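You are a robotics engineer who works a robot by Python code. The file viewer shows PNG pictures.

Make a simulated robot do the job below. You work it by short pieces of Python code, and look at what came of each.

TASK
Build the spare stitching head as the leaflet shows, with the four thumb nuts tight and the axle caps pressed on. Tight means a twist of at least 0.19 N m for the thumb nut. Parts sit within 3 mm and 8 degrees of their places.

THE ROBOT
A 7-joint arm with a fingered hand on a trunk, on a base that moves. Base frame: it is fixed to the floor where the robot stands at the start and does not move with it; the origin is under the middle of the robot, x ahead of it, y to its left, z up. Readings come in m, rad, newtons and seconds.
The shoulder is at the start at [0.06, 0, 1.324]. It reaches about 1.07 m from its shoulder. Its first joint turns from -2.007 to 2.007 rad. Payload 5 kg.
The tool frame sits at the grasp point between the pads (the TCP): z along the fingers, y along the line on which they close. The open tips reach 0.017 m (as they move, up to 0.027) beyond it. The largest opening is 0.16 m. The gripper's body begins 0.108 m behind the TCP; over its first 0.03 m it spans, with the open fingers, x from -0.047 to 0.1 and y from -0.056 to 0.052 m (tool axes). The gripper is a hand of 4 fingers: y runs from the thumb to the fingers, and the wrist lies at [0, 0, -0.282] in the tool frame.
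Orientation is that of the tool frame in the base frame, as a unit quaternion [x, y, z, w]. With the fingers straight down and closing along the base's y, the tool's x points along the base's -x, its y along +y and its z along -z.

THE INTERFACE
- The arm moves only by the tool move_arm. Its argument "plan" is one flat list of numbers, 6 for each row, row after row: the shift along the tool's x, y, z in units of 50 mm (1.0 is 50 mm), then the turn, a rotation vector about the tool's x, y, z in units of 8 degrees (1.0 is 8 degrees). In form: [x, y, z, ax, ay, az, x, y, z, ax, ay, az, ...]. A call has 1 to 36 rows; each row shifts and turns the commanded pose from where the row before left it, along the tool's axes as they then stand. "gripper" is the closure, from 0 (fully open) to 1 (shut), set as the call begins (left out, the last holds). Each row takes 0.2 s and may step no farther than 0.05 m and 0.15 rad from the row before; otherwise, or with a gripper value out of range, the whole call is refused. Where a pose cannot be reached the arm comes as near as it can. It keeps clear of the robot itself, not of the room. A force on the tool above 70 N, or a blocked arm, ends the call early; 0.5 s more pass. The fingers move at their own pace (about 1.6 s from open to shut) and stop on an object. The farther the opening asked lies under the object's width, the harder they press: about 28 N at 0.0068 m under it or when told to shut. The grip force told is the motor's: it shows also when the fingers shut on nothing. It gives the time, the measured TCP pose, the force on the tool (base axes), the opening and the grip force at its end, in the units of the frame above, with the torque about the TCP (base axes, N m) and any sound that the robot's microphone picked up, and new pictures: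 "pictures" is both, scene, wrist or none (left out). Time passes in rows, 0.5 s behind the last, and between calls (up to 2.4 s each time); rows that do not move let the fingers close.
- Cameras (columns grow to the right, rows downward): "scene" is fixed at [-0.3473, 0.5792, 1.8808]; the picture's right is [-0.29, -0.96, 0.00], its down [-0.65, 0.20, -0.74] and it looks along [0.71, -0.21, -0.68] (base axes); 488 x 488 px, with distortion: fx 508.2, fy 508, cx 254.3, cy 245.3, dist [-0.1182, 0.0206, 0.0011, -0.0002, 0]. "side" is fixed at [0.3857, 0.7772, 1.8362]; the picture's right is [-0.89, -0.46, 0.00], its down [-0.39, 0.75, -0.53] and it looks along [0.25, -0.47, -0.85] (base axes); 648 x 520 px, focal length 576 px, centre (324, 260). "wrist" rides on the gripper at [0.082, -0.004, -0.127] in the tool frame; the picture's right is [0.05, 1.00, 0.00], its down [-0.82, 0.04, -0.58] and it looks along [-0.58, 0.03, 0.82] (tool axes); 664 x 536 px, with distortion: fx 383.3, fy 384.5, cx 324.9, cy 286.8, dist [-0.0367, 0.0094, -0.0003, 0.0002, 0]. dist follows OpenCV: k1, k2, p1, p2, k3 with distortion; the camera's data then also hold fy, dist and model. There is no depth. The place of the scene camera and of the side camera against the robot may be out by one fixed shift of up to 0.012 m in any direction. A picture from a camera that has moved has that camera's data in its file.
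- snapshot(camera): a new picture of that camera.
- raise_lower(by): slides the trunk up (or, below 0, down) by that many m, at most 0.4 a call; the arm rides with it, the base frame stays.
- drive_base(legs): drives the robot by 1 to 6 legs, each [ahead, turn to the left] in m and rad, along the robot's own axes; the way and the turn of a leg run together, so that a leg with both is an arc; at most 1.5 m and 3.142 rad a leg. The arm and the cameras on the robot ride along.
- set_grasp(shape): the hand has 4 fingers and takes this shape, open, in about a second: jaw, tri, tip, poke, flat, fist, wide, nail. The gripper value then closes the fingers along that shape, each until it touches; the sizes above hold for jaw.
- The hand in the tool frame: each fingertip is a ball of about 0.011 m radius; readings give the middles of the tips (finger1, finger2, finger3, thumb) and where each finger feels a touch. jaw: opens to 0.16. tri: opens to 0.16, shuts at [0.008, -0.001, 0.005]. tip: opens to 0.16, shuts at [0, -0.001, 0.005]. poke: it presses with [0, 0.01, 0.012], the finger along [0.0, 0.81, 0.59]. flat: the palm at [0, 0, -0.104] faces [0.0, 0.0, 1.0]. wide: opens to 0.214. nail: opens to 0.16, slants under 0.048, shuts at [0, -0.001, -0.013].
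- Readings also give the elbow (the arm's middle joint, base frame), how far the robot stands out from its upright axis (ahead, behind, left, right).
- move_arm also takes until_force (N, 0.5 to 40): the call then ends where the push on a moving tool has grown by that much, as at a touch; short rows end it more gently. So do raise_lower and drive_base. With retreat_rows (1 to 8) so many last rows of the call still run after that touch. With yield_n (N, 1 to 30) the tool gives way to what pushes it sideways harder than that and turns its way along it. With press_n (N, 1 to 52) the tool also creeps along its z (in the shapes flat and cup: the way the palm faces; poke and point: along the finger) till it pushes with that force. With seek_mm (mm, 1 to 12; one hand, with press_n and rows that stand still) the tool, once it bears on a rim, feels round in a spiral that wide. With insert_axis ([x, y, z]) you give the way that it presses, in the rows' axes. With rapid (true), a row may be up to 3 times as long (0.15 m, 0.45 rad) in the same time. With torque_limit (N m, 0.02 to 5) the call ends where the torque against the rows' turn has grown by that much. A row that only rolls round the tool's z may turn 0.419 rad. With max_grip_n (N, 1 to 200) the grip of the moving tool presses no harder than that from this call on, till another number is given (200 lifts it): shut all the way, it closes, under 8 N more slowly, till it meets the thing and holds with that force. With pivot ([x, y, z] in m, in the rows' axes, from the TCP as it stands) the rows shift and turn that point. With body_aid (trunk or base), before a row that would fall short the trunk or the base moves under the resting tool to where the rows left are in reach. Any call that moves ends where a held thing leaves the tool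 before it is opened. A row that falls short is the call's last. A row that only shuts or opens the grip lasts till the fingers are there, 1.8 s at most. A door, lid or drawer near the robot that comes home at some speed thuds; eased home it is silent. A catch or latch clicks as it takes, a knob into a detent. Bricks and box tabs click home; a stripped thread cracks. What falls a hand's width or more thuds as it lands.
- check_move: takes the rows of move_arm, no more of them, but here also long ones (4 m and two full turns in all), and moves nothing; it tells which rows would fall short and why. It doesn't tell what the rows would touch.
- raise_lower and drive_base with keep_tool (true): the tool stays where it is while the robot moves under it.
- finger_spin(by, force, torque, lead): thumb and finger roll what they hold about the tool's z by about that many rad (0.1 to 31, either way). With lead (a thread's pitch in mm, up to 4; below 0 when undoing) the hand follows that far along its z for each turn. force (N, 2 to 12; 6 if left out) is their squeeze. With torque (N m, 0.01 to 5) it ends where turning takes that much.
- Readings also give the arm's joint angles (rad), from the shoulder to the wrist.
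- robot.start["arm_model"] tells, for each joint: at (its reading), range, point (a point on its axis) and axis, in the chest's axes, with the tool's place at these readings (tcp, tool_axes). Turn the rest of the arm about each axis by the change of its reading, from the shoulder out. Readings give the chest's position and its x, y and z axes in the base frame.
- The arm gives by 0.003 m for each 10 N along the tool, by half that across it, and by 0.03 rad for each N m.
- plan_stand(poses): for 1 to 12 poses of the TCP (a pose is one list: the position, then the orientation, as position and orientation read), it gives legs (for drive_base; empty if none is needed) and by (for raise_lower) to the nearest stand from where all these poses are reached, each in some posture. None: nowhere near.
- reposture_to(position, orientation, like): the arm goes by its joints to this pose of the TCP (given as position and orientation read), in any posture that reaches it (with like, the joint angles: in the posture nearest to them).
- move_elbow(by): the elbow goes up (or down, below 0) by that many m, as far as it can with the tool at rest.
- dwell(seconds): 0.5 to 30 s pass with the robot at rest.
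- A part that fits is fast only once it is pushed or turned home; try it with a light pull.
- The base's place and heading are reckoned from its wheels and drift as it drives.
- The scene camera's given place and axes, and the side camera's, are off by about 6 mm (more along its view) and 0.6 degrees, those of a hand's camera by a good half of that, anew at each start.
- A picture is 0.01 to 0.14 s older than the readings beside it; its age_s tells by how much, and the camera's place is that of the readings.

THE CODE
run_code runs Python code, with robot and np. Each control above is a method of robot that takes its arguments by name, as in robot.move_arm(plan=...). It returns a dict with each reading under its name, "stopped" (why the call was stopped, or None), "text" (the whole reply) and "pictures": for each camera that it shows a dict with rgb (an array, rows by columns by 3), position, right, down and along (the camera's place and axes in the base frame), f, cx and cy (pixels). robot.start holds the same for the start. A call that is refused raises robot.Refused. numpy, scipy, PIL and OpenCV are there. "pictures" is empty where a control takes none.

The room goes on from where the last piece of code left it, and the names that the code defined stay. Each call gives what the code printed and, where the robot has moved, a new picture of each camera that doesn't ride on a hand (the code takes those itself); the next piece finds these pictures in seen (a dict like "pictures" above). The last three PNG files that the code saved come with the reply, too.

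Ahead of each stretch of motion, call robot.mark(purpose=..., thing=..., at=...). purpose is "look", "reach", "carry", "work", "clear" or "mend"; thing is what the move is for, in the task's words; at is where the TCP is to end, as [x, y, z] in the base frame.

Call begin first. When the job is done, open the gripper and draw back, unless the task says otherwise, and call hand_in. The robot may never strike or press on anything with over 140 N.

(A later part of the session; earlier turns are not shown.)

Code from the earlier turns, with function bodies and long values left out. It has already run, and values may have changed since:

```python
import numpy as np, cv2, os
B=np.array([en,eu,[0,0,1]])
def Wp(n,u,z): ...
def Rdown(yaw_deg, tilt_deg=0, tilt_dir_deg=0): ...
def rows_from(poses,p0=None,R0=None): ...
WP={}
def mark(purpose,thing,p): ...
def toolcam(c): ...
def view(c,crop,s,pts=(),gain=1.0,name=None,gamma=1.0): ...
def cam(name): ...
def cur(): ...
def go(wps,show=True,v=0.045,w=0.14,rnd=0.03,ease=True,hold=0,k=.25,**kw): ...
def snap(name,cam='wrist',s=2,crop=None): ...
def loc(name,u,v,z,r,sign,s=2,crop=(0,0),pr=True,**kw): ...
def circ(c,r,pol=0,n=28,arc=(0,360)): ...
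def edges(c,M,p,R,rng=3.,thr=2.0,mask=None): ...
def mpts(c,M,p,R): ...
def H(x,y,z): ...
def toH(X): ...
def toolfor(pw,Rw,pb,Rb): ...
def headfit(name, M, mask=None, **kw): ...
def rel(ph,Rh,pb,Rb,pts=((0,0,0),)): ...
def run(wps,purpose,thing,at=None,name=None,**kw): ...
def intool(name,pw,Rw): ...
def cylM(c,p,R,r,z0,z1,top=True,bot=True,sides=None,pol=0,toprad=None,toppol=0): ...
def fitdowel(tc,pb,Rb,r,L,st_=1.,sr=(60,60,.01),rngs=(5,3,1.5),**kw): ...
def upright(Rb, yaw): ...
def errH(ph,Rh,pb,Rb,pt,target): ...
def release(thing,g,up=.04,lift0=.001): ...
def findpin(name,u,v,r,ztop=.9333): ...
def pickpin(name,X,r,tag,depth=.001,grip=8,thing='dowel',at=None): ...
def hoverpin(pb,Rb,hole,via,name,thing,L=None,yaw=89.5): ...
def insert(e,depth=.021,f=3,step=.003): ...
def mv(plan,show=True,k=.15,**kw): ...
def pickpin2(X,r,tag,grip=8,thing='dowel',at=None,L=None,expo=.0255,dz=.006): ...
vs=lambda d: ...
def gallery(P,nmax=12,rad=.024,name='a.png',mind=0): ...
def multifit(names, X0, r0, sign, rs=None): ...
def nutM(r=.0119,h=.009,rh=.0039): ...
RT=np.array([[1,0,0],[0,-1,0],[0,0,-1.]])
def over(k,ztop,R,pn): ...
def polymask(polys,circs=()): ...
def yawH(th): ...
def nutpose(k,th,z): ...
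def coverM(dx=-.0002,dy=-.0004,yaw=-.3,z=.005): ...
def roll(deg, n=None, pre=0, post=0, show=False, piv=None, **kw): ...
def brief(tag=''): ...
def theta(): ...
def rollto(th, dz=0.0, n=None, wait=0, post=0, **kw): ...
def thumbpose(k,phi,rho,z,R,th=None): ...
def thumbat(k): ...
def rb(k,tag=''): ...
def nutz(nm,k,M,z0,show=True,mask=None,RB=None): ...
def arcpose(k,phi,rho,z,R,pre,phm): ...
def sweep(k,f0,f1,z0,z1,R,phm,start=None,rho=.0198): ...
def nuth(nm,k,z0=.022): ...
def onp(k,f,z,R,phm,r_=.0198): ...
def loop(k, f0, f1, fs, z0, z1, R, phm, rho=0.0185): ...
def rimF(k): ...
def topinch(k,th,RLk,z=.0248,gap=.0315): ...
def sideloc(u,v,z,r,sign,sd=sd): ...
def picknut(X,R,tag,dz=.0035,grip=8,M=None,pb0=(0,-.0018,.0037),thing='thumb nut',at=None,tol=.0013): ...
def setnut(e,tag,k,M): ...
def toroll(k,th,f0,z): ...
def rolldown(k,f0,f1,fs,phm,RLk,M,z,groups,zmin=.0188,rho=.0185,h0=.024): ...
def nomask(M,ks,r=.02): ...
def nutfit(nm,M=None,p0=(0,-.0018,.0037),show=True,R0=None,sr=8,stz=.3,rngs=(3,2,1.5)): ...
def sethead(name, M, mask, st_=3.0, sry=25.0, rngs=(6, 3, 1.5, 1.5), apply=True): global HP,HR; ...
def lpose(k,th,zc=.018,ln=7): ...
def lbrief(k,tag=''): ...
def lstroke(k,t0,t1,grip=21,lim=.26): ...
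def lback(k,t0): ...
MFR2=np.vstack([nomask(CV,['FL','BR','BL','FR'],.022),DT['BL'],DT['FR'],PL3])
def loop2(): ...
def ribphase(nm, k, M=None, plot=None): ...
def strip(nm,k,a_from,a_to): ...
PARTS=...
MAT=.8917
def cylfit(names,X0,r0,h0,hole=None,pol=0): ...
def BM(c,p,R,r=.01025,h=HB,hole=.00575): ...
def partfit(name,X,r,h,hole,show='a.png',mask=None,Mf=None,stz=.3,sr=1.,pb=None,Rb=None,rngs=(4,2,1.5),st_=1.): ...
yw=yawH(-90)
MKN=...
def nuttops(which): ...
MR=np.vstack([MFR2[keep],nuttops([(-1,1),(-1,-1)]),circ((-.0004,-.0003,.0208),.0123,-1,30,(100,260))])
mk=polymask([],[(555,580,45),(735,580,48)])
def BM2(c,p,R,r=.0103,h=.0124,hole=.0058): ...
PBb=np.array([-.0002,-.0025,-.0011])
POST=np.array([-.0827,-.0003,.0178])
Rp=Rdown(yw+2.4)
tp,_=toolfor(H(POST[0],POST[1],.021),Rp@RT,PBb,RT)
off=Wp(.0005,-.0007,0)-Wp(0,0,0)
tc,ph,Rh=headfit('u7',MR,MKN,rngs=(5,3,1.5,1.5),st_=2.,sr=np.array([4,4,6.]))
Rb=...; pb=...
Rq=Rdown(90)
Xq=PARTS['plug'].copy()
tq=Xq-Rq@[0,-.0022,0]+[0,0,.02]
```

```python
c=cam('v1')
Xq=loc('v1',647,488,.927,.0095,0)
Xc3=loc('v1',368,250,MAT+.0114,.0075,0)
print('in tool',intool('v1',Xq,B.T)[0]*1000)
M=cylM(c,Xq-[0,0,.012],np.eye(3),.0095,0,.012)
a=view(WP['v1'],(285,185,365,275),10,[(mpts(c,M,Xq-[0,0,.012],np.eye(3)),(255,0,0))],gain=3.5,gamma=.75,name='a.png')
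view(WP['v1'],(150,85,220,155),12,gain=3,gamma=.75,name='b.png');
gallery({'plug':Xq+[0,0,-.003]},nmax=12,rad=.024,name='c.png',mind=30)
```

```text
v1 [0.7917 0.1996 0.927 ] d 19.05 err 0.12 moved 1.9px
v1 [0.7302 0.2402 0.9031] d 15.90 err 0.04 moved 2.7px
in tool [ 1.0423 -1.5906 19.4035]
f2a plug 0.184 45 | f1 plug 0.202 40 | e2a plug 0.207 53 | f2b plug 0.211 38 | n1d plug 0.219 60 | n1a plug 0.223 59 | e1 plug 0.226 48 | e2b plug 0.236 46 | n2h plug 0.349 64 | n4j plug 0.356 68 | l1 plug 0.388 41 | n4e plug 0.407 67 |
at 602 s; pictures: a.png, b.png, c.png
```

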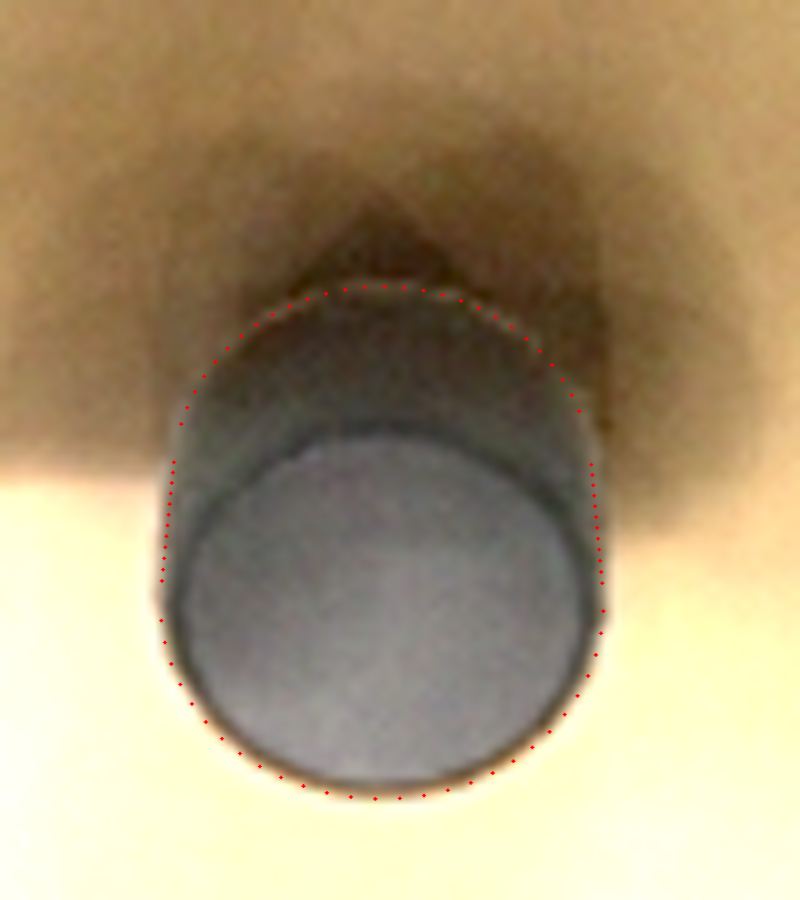

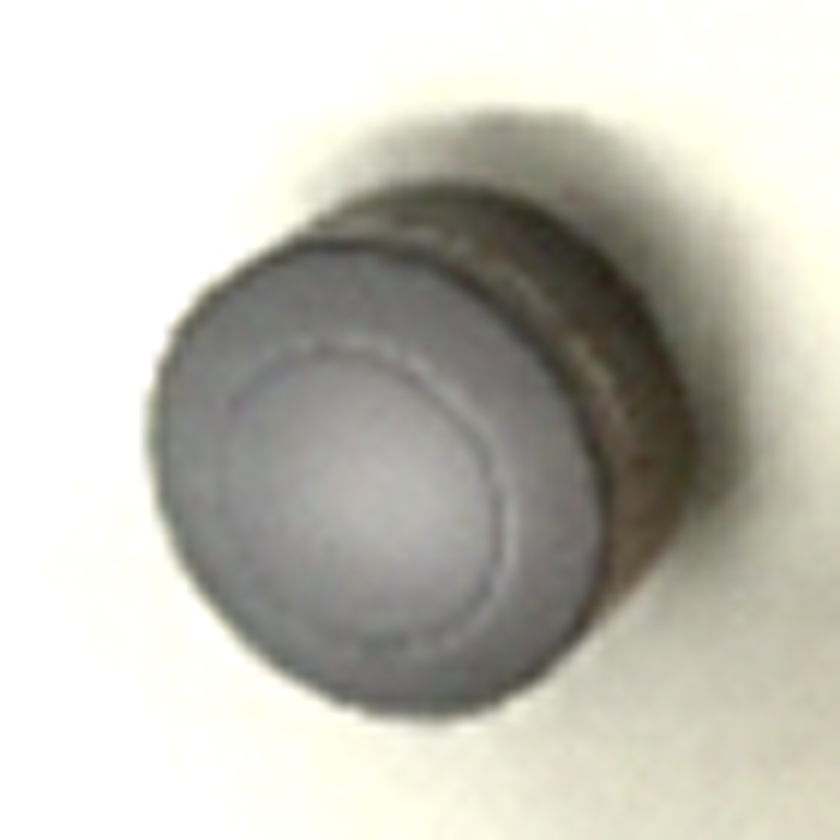

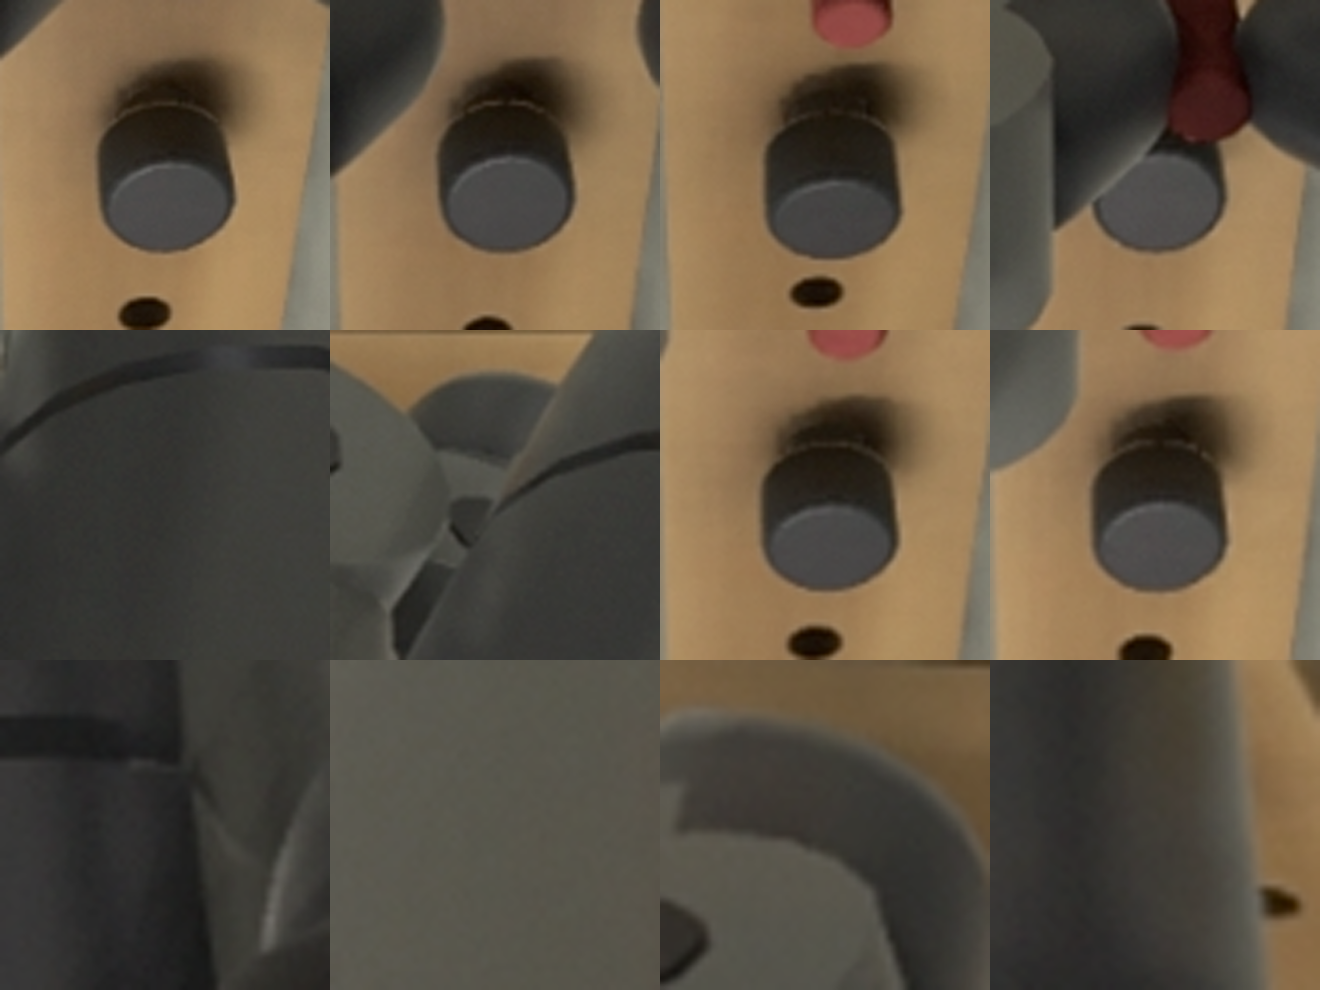

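```python
PARTS['c3']=Xc3;PARTS['plug']=Xq
p,R=cur()
gq=Xq-[0,0,.0157]-R@[0,-.0022,0]
go([(gq+[0,0,.008],R)],v=.014,k=.15,show=False)
mv(rows_from([(gq+[0,0,z],R) for z in(.005,.0027,.001,0)]),until_force=3,k=.2)
snap('v2')
KM=lambda c,p,R:np.vstack([cylM(c,p,R,.0095,0,.012,sides=(.001,.011))])
pb,Rb=partfit('v2',Xq-[0,0,.012],.0095,.012,0,Mf=KM,stz=.5)
```

```text
t 604.8 nuz [0.7929 0.2    0.9115] yaw 90.09 cmd-meas [ 1.  -0.4 -0.2] -0.03 zax [0. 0.] F [ 0.6 -0.4  0.4] T [-0.01 -0.   -0.05] gap 0.0315 grip 0.0 stopped: None
   tips [0.0003, 0.0257, -0.0112] [-0.0005, -0.0293, -0.0145] q [-0.197, 1.011, -0.267, 1.583, 0.225, 0.702, -0.227] 
v2 base in tool [ 0.08 -1.3  -3.74] axis [-0.  -0.1] 0.34 74
at 605 s; pictures: scene, side, v2.png, a.png
```

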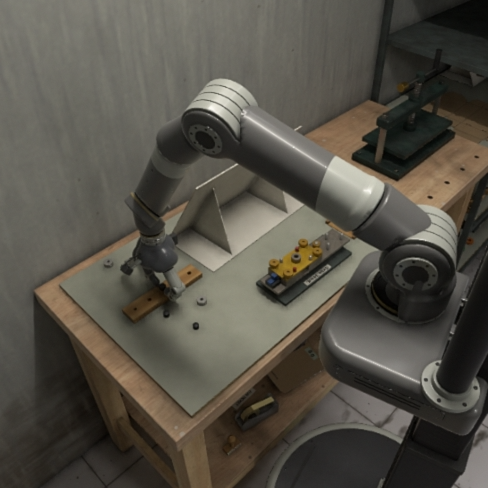

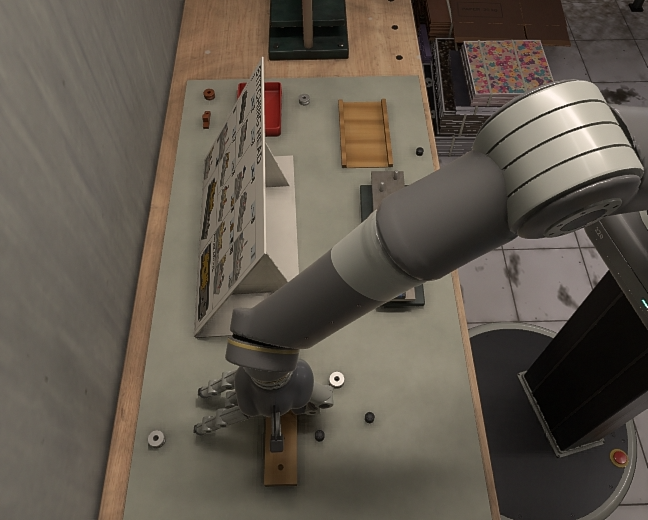

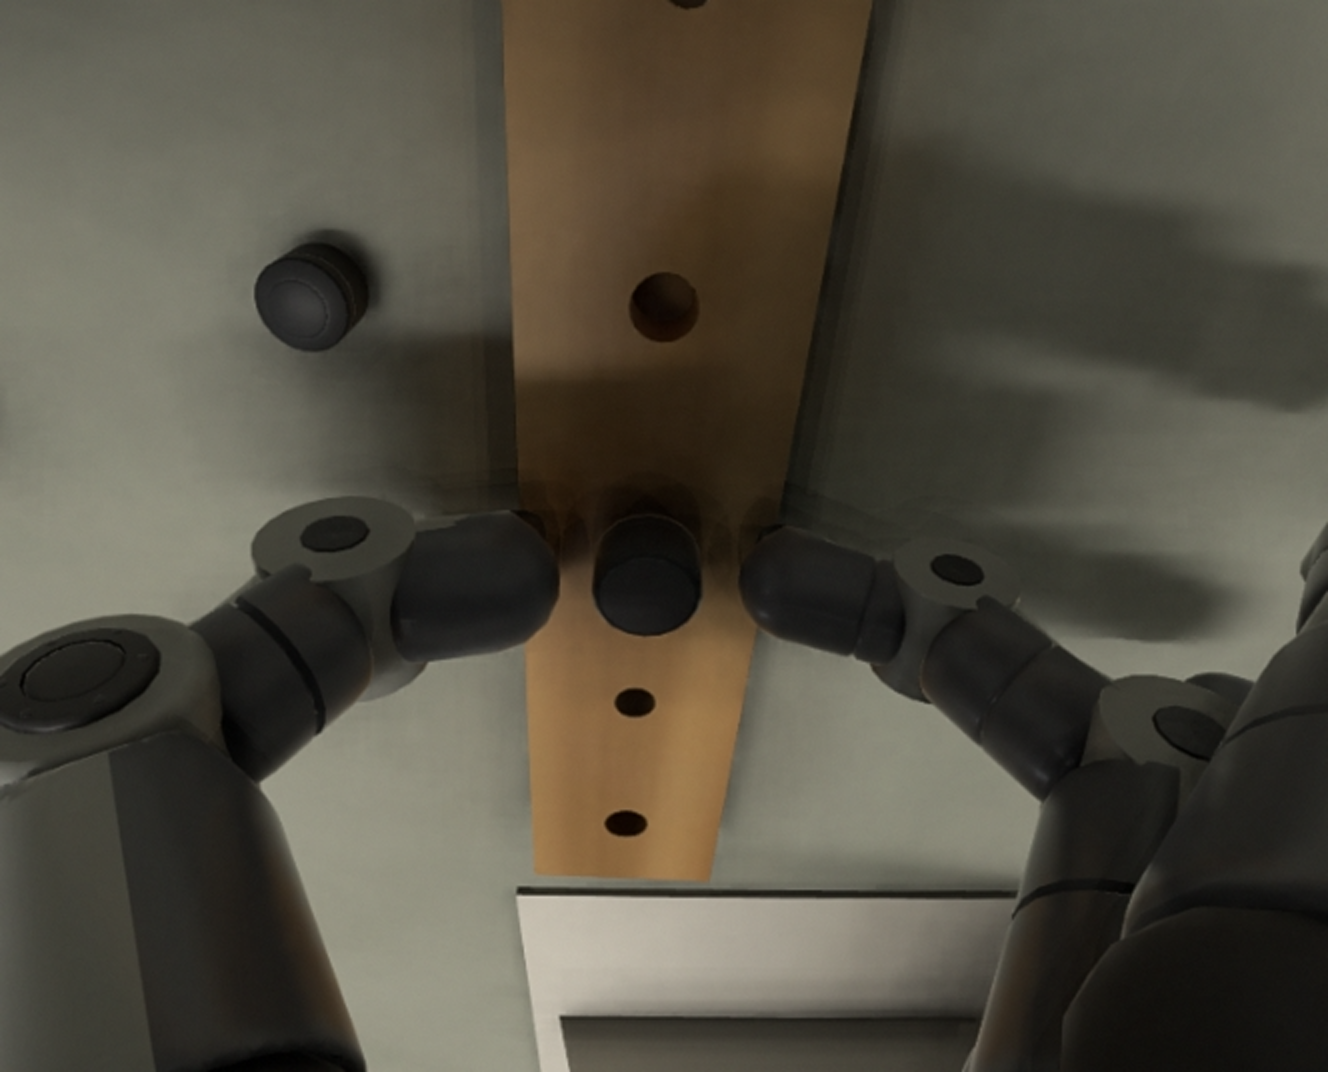

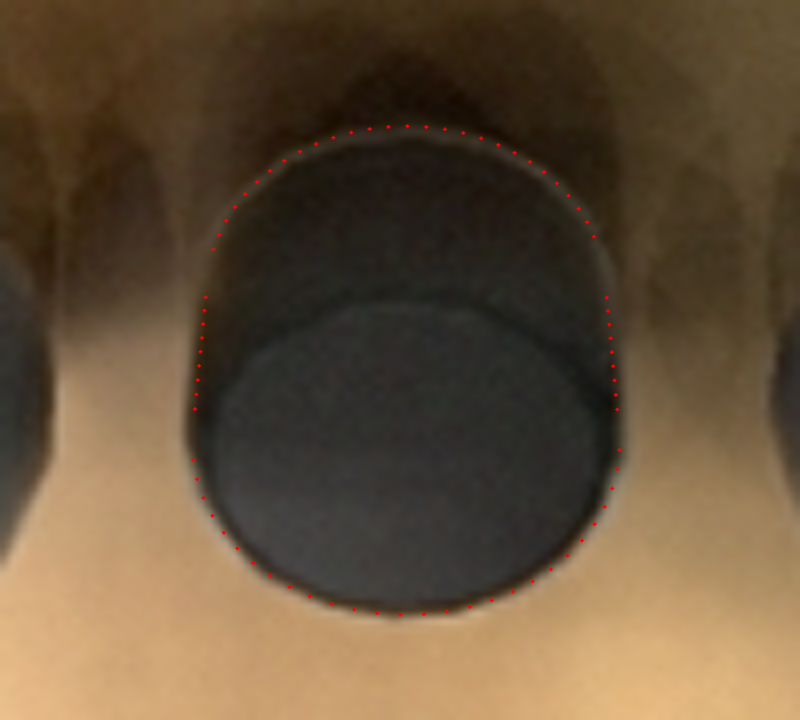

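```python
p,R=cur();p1=p+R@[0,.0006,0]
r=mv(rows_from([(p1,R)])+[0]*12,gripper=1,max_grip_n=8,k=0)
print(r['fingertips'])
p,R=cur()
mark('carry','black-headed plug',H(0,0,.018))
r=mv(rows_from([(p+[0,0,z],R) for z in(.002,.006,.011,.017,.025,.034,.042,.046)]),k=.2)
print(r['fingertips'],r.get('touch'))
c=snap('v3');mk=polymask([],[(555,580,45),(735,580,48)])
pb,Rb=partfit('v3',None,.0095,.012,0,pb=np.array([0,-.0022,-.0037]),Rb=RT,sr=np.array([30,30,.01]),stz=.4,Mf=KM,mask=mk)
view(c,(270,200,380,330),8,gain=3,gamma=.75,name='b.png');
```

```text
t 606.7 nuz [0.7944 0.1992 0.9114] yaw 90.14 cmd-meas [-0.1  0.4 -0.1] -0.08 zax [0. 0.] F [-0.3  0.3 -0.4] T [0.02 0.03 0.  ] gap 0.0141 grip 8.3 stopped: None
   tips [-0.0001, 0.016, -0.0124] [-0.0002, -0.023, -0.0144] q [-0.197, 1.011, -0.269, 1.578, 0.223, 0.705, -0.227] {'mean force': [0.42, 0.36, -0.05], 'touch': [None, [-0.0001, 0.0084, -0.0115], None, [0.0005, -0.0118, -0.0144]]}
[[0.0301, 0.1045, 0.0], [-0.0001, 0.016, -0.0124], [-0.0304, 0.108, -0.002], [-0.0002, -0.023, -0.0144]]
t 608.8 nuz [0.7931 0.1992 0.9581] yaw 90.14 cmd-meas [ 1.2  0.5 -0.8] -0.08 zax [0. 0.] F [0.1 0.4 0.4] T [ 0.03 -0.01  0.03] gap 0.014 grip 8.1 stopped: None
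   tips [-0.0001, 0.016, -0.0124] [-0.0002, -0.023, -0.0144] q [-0.216, 0.92, -0.291, 1.614, 0.182, 0.771, -0.229] {'touch': [None, [0.0004, 0.0086, -0.0118], None, [-0.0002, -0.0117, -0.0139]]}
[[0.03, 0.0948, 0.0044], [-0.0001, 0.016, -0.0124], [-0.0294, 0.0996, 0.0032], [-0.0002, -0.023, -0.0144]] [None, [0.0004, 0.0086, -0.0118], None, [-0.0002, -0.0117, -0.0139]]
v3 base in tool [-0.67 -2.81 -3.68] axis [-0.7 -0.1] 0.18 47
at 609 s; pictures: scene, side, v3.png, a.png, b.png
```

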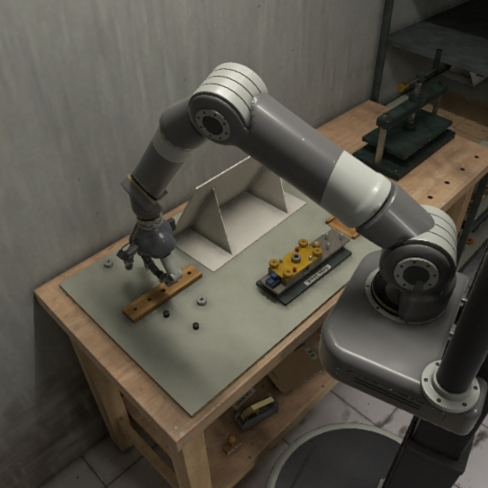

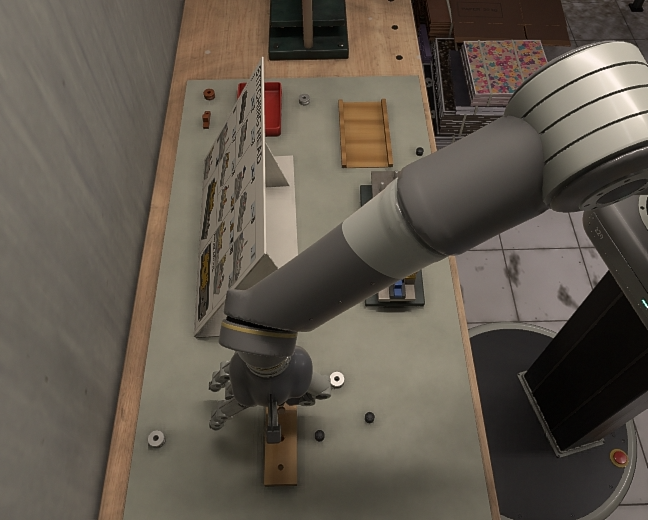

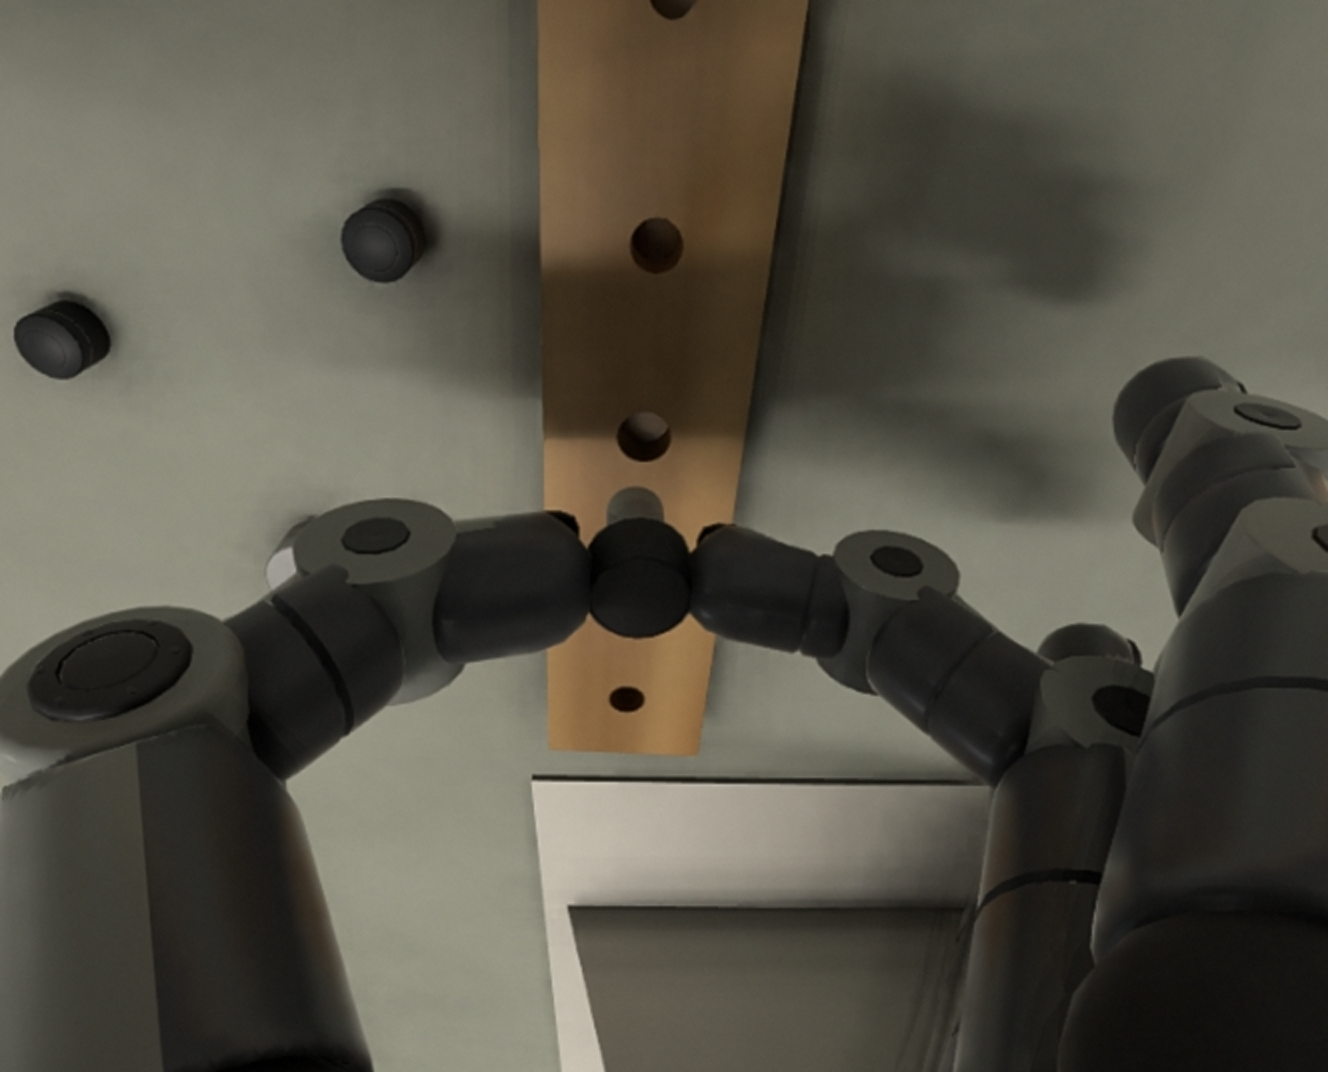

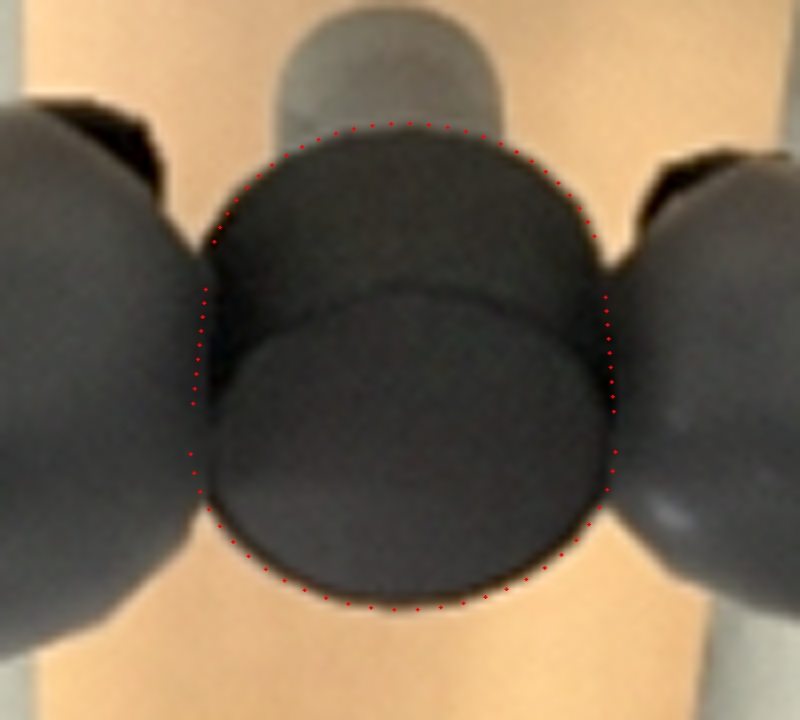

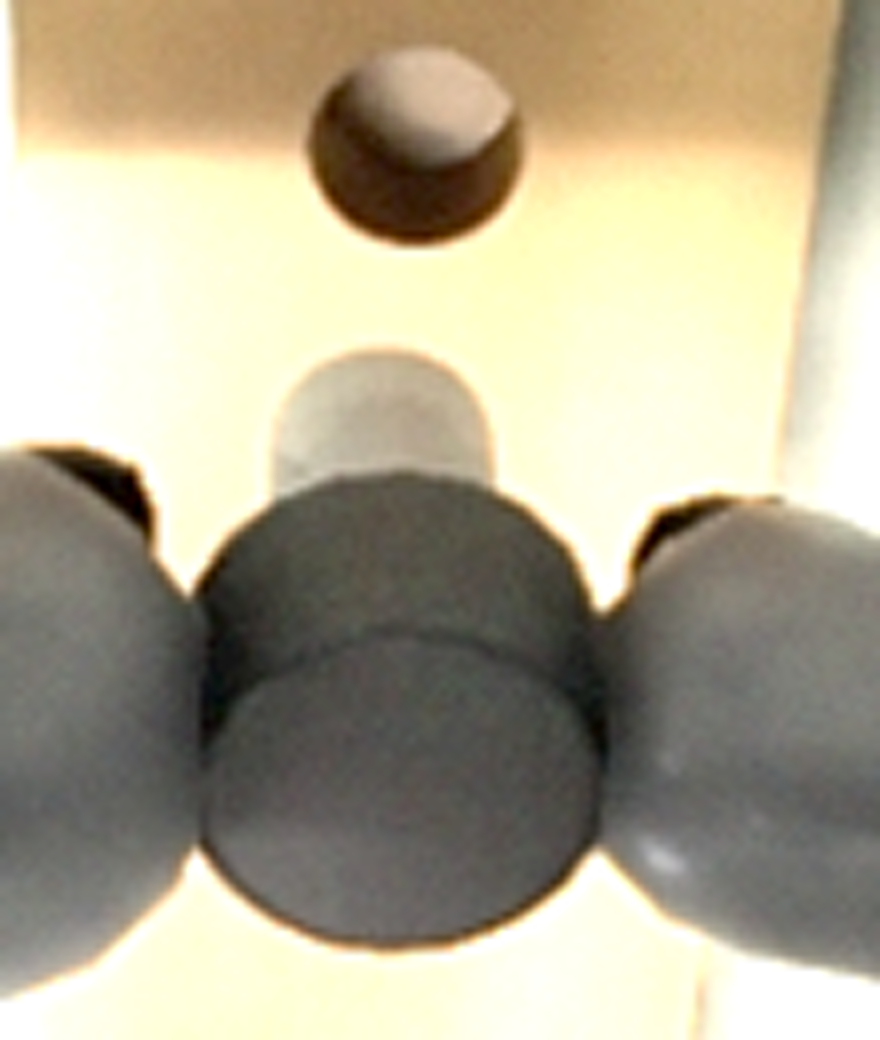

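```python
c=cam('v3');tc=toolcam(WP['v3'])
Xh=loc('v3',644,437,.9075,.0066,1)
best=[]
for d in np.arange(.006,.016,.0005):
    M=circ((0,0,-d),.0066,-1,20,(0,360));o=np.array(c['position'])-Xh;a=np.degrees(np.arctan2(o[1],o[0]))
    M=circ((0,0,-d),.0066,-1,12,(a+180-45,a+180+45))
    q,n,ok,wg=edges(c,M,Xh,np.eye(3),3);e=((mpts(c,M,Xh,np.eye(3))-q)*n).sum(1)[ok]
    best.append((round(d*1000,1),round(float(np.median(e)),2) if len(e) else None,int(ok.sum())))
print(best)
def PMf(L,rs=.006):
    return lambda c,p,R:np.vstack([cylM(c,p,R,.0095,0,.0116,sides=(.001,.004)),cylM(c,p,R,rs,-L,0,top=False,sides=(-L+.001,-L+.006))])
for L in(.015,.016,.017,.018,.019):
    pb,Rb=partfit('v3',None,.0095,.012,0,pb=np.array([-.0006,-.0028,-.0039]),Rb=RT,sr=np.array([60,60,.01]),stz=.3,Mf=PMf(L),mask=mk,show='a.png' if L==.017 else None);print('  L',L,'tip',np.round((pb+Rb@[0,0,-L])*1000,2))
```

```text
v3 [0.7911 0.1994 0.9075] d 13.33 err 0.03 moved 0.2px
[(np.float64(6.0), None, 0), (np.float64(6.5), 3.08, 1), (np.float64(7.0), 3.04, 3), (np.float64(7.5), 2.98, 5), (np.float64(8.0), 2.91, 7), (np.float64(8.5), 2.67, 8), (np.float64(9.0), 2.5, 10), (np.float64(9.5), 2.75, 11), (np.float64(10.0), 2.43, 11), (np.float64(10.5), 2.06, 11), (np.float64(11.0), 2.09, 11), (np.float64(11.5), 1.69, 12), (np.float64(12.0), 1.27, 12), (np.float64(12.5), 0.87, 12), (np.float64(13.0), 0.46, 12), (np.float64(13.5), 0.06, 12), (np.float64(14.0), 1.51, 12), (np.float64(14.5), 1.34, 12), (np.float64(15.0), 0.94, 12), (np.float64(15.5), 0.53, 12)]
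v3 base in tool [-0.15 -3.09 -4.09] axis [-5.   2.7] 0.23 71
  L 0.015 tip [ 1.17 -3.81 10.84]
v3 base in tool [-0.37 -3.11 -4.08] axis [-3.1  2.8] 0.21 71
  L 0.016 tip [ 0.49 -3.88 11.88]
v3 base in tool [-0.56 -3.09 -4.05] axis [-1.3  2.6] 0.16 70
  L 0.017 tip [-0.17 -3.87 12.93]
v3 base in tool [-0.72 -3.09 -4.03] axis [0.2 2.5] 0.11 70
  L 0.018 tip [-0.8  -3.87 13.95]
v3 base in tool [-0.86 -3.08 -4.02] axis [1.7 2.4] 0.08 70
  L 0.019 tip [-1.41 -3.86 14.95]
at 609 s; pictures: a.png
```

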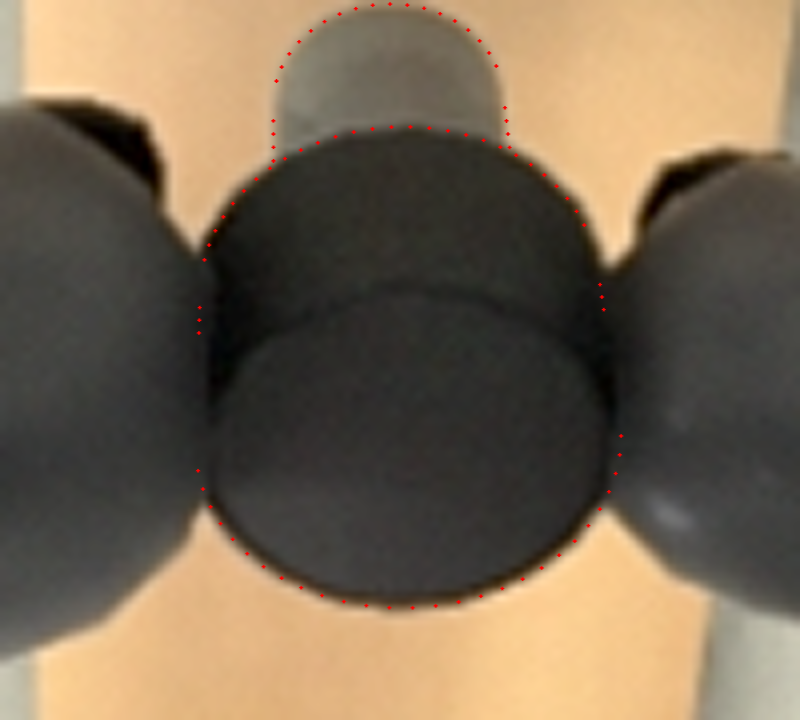

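```python
LS=.0185
PBp,RBp=partfit('v3',None,.0095,.012,0,pb=np.array([-.0006,-.0028,-.0039]),Rb=RT,sr=np.array([60,60,.01]),stz=.3,Mf=PMf(LS),mask=mk,show=None)
HUB=np.array([-.0004,-.0003,.0208])
Rp=upright(RBp,yw);print(B@Rp[:,2])
tp,_=toolfor(H(HUB[0],HUB[1],.042+LS),Rp@RBp,PBp,RBp)
p,R=cur()
r=run([(Wp(.76,.19,1.0),R),(Wp(.61,.13,1.03),Rp),(tp+[0,0,.018],Rp),(tp,Rp)],'carry','black-headed plug',at=H(0,0,.018),name='v4',v=.04,rnd=.05)
tc,ph,Rh=headfit('v4',MFR2,MKN,rngs=(6,3,1.5,1.5),st_=2.,sr=np.array([4,4,6.]))
```

```text
v3 base in tool [-0.79 -3.08 -4.02] axis [1.  2.4] 0.1 70
[ 0.0429  0.0156 -0.999 ]
t 611.8 nuz [ 0.5841 -0.0838  1.011 ] yaw 87.85 cmd-meas [ 1.5 -0.  -1. ] 0.27 zax [0.0386 0.017 ] F [-0.  -0.2 -0.4] T [-0.02  0.02  0.  ] gap 0.0141 grip 8.2 stopped: None
   tips [-0.0001, 0.016, -0.0124] [-0.0002, -0.023, -0.0144] q [0.417, 0.483, -0.23, 2.328, 0.323, 0.391, -0.836] {'touch': [None, [-0.0004, 0.0079, -0.0123], None, [0.0002, -0.0123, -0.0141]]}
head {'n': 236, 'med': 0.15, 'd': array([-1. , -0.6, -1. , -1.1,  2.5, -1.6]), 'sd': array([0.16, 0.21, 0.32, 3.43, 1.52, 0.91])} tool [ 0.585  -0.0825  1.0101] yaw 87.90 cmd-true [ 0.2 -1.2  0.2] 0.15
at 612 s; pictures: scene, side, v4.png
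```

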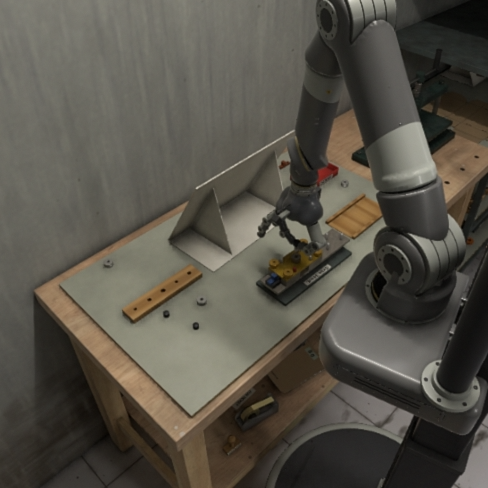

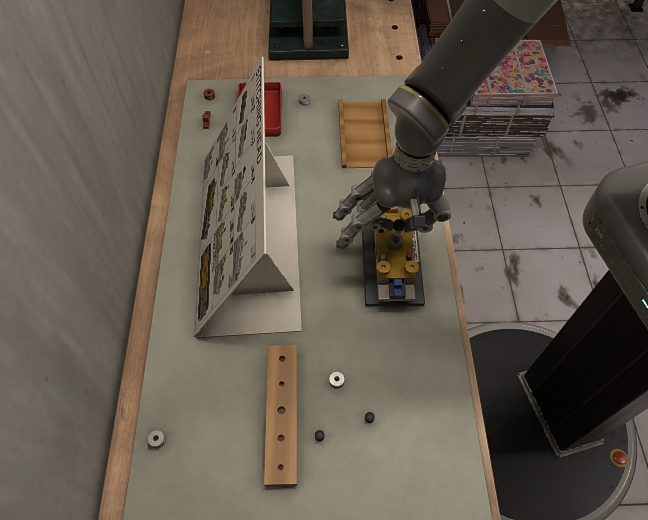

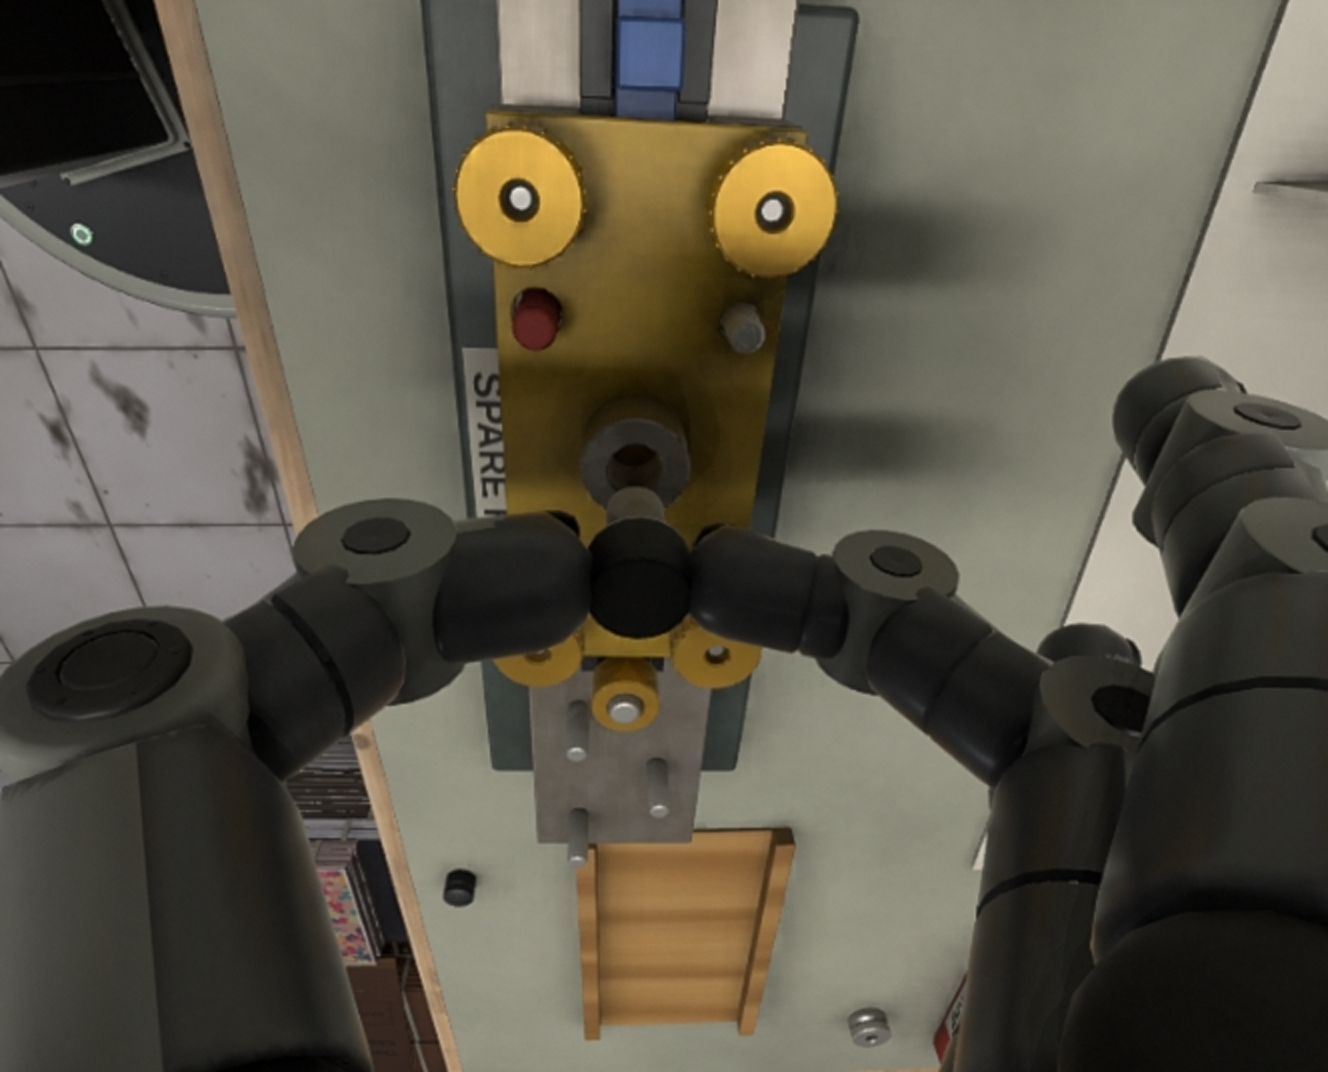

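```python
Xh=loc('v4',635,465,H(0,0,.0208)[2],.0069,1);print('hub',toH(Xh)*1000)
pb,Rb=partfit('v4',None,.0095,.012,0,pb=PBp,Rb=RBp,sr=np.array([30,30,.01]),stz=.3,Mf=PMf(LS),mask=mk,show=None)
rel(ph,Rh,pb,Rb,[(0,0,0),(0,0,-LS)])
tp,_=toolfor(H(HUB[0],HUB[1],.025+LS),Rp@RBp,PBp,RBp)
off=Wp(-.0003,-.0010,0)-Wp(0,0,0)
mv(rows_from([(tp+off+[0,0,z],Rp) for z in(.013,.008,.004,.002,.0007,0)]),until_force=3,k=.1)
snap('v5',s=0)
ML=np.vstack([MFR2[~((MFR2[:,2]<-.015)&(MFR2[:,0]>-.10))&~(np.hypot(MFR2[:,0],MFR2[:,1])<.015)],np.vstack([np.vstack([circ((.05675,sy*.025,.0213),.0036,1,16),circ((.05675,sy*.025,.0213),.0124,0,24,(110,250))]) for sy in(1,-1)])])
mk2=MKN|polymask([[(600,480),(670,480),(670,530),(600,530)]])
tc,ph,Rh=headfit('v5',ML,mk2,rngs=(5,3,1.5,1.5),st_=2.,sr=np.array([4,4,6.]))
pb,Rb=partfit('v5',None,.0095,.012,0,pb=PBp,Rb=RBp,sr=np.array([30,30,.01]),stz=.3,Mf=PMf(LS),mask=mk,show=None)
rel(ph,Rh,pb,Rb,[(0,0,0),(0,0,-LS)])
view(WP['v5'],(270,195,370,325),8,[(mpts(tc,circ(HUB,.0069,1,40),ph,Rh),(255,0,0)),(mpts(tc,circ((0,0,-LS),.006,1,40),pb,Rb),(0,255,0))],gain=2.5,gamma=.8,name='b.png');
```

```text
v4 [ 0.5819 -0.0842  0.9742] d 13.30 err 0.14 moved 2.4px
hub [-0.0769  0.0702 20.8   ]
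v4 base in tool [-0.82 -3.1  -4.08] axis [0.4 2.4] 0.09 71
in head: rot [ 0.15 -0.49 -0.19] [array([ 0.83,  0.35, 60.62]), array([ 0.99,  0.4 , 42.13])]
t 613.4 nuz [ 0.5852 -0.0849  0.9936] yaw 87.84 cmd-meas [ 0.1  0.1 -0.6] 0.27 zax [0.0396 0.0152] F [ 0.   0.  -0.8] T [ 0.04  0.02 -0.01] gap 0.0141 grip 8.1 stopped: None
   tips [-0.0001, 0.016, -0.0124] [-0.0002, -0.023, -0.0144] q [0.454, 0.532, -0.19, 2.32, 0.361, 0.339, -0.85] {'touch': [None, [-0.0007, 0.0081, -0.0119], None, [-0.0004, -0.0125, -0.0149]]}
head {'n': 273, 'med': 0.22, 'd': array([-0.7, -1.1, -1.2, -0. ,  1.9, -0.9]), 'sd': array([0.1 , 0.14, 0.28, 3.29, 1.37, 0.81])} tool [ 0.5857 -0.0838  0.9917] yaw 87.93 cmd-true [-0.5 -1.   1.3] 0.16
v5 base in tool [-0.85 -3.1  -4.06] axis [0.4 2.5] 0.1 70
in head: rot [ 0.2  -0.47 -0.16] [array([-0.41, -0.45, 42.29]), array([-0.26, -0.38, 23.79])]
at 613 s; pictures: scene, side, b.png
```

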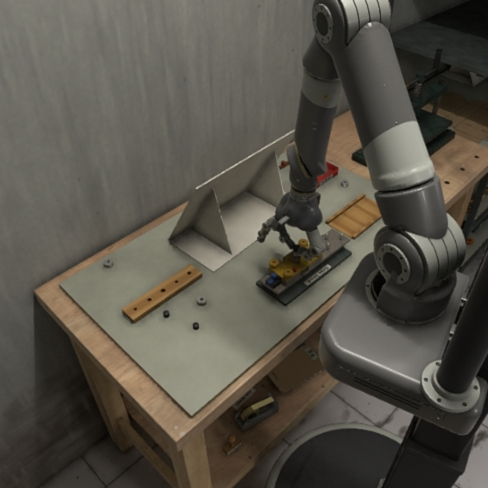

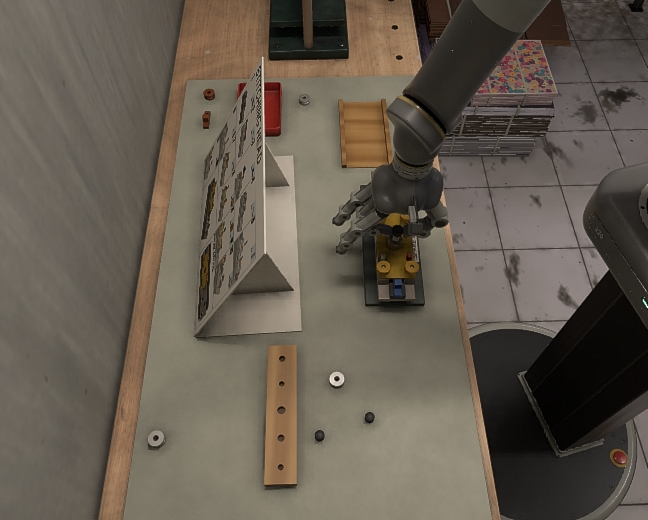

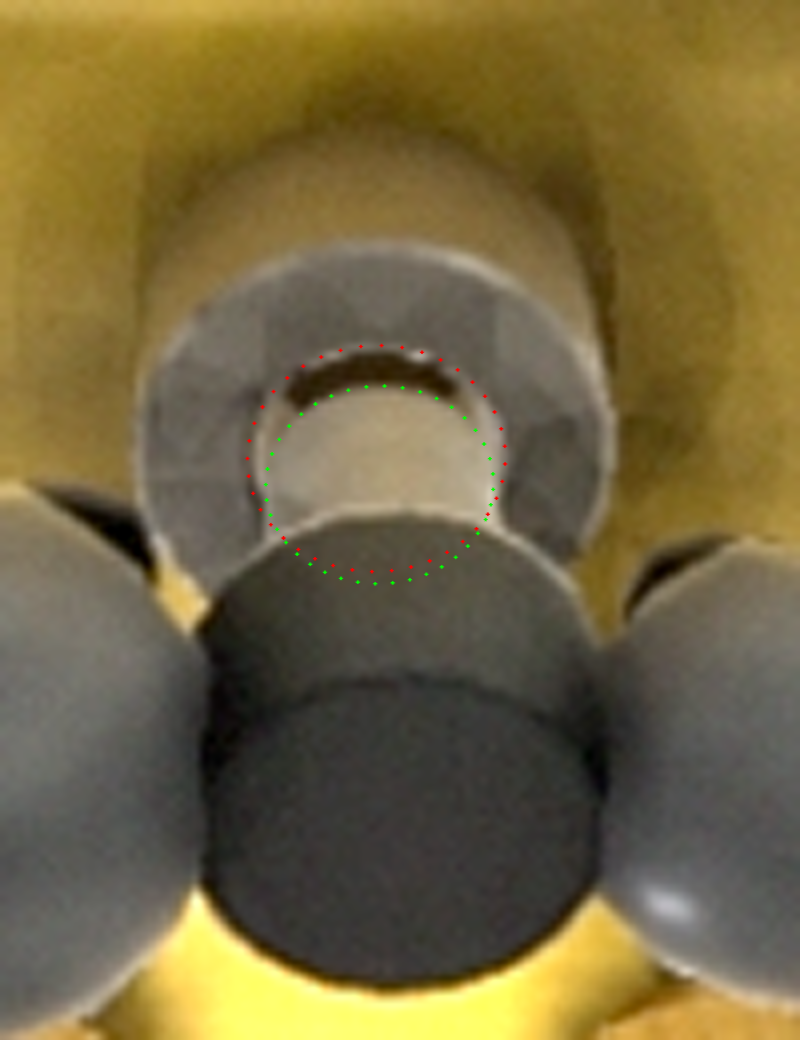

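```python
r=insert((.0002,.0002),depth=.0235,f=3)
snap('v6',s=0);tc,ph,Rh=headfit('v6',ML,mk2,rngs=(5,3,1.5,1.5),st_=2.,sr=np.array([4,4,6.]))
pb,Rb=partfit('v6',None,.0095,.012,0,pb=PBp,Rb=RBp,sr=np.array([30,30,.01]),stz=.3,Mf=lambda c,p,R:cylM(c,p,R,.0095,0,.0116,sides=(.001,.004)),mask=mk,show=None)
rel(ph,Rh,pb,Rb,[(0,0,0),(0,0,-LS)])
view(WP['v6'],(270,195,370,325),8,gain=2.5,gamma=.8,name='b.png');
```

```text
t 616.1 nuz [ 0.5856 -0.0829  0.973 ] yaw 87.84 cmd-meas [-0.5 -1.7  0. ] 0.25 zax [0.0396 0.0152] F [-0.3  1.7  0.3] T [-0.02  0.01 -0.02] gap 0.0094 grip 7.5 stopped: stopped in row 10: the force on the tool changed by as much as was asked; the commanded pose now lies on the row's line, as far along as the tool got
   tips [0.0008, 0.0128, -0.0129] [-0.0003, -0.0187, -0.0155] q [0.492, 0.583, -0.147, 2.311, 0.396, 0.283, -0.859] {'touch': [None, [-0.0013, 0.0082, -0.0129], None, [-0.0017, -0.0119, -0.0142]], 'stopped in row 10': "the force on the tool changed by as much as was asked; the commanded pose now lies on the row's line, as far along as the tool got"}
head {'n': 268, 'med': 0.2, 'd': array([ 0.4, -0.9, -0.3,  0.8, -0.4, -0.9]), 'sd': array([0.11, 0.09, 0.25, 3.13, 1.22, 0.74])} tool [ 0.5855 -0.0834  0.9724] yaw 87.94 cmd-true [-0.4 -1.1  0.6] 0.13
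v6 base in tool [-2.6  -2.96 -4.3 ] axis [0.7 2.2] 0.38 41
in head: rot [-0.09 -0.2  -0.17] [array([-1.77, -0.3 , 23.18]), array([-1.71, -0.33,  4.68])]
at 616 s; pictures: scene, side, b.png
```

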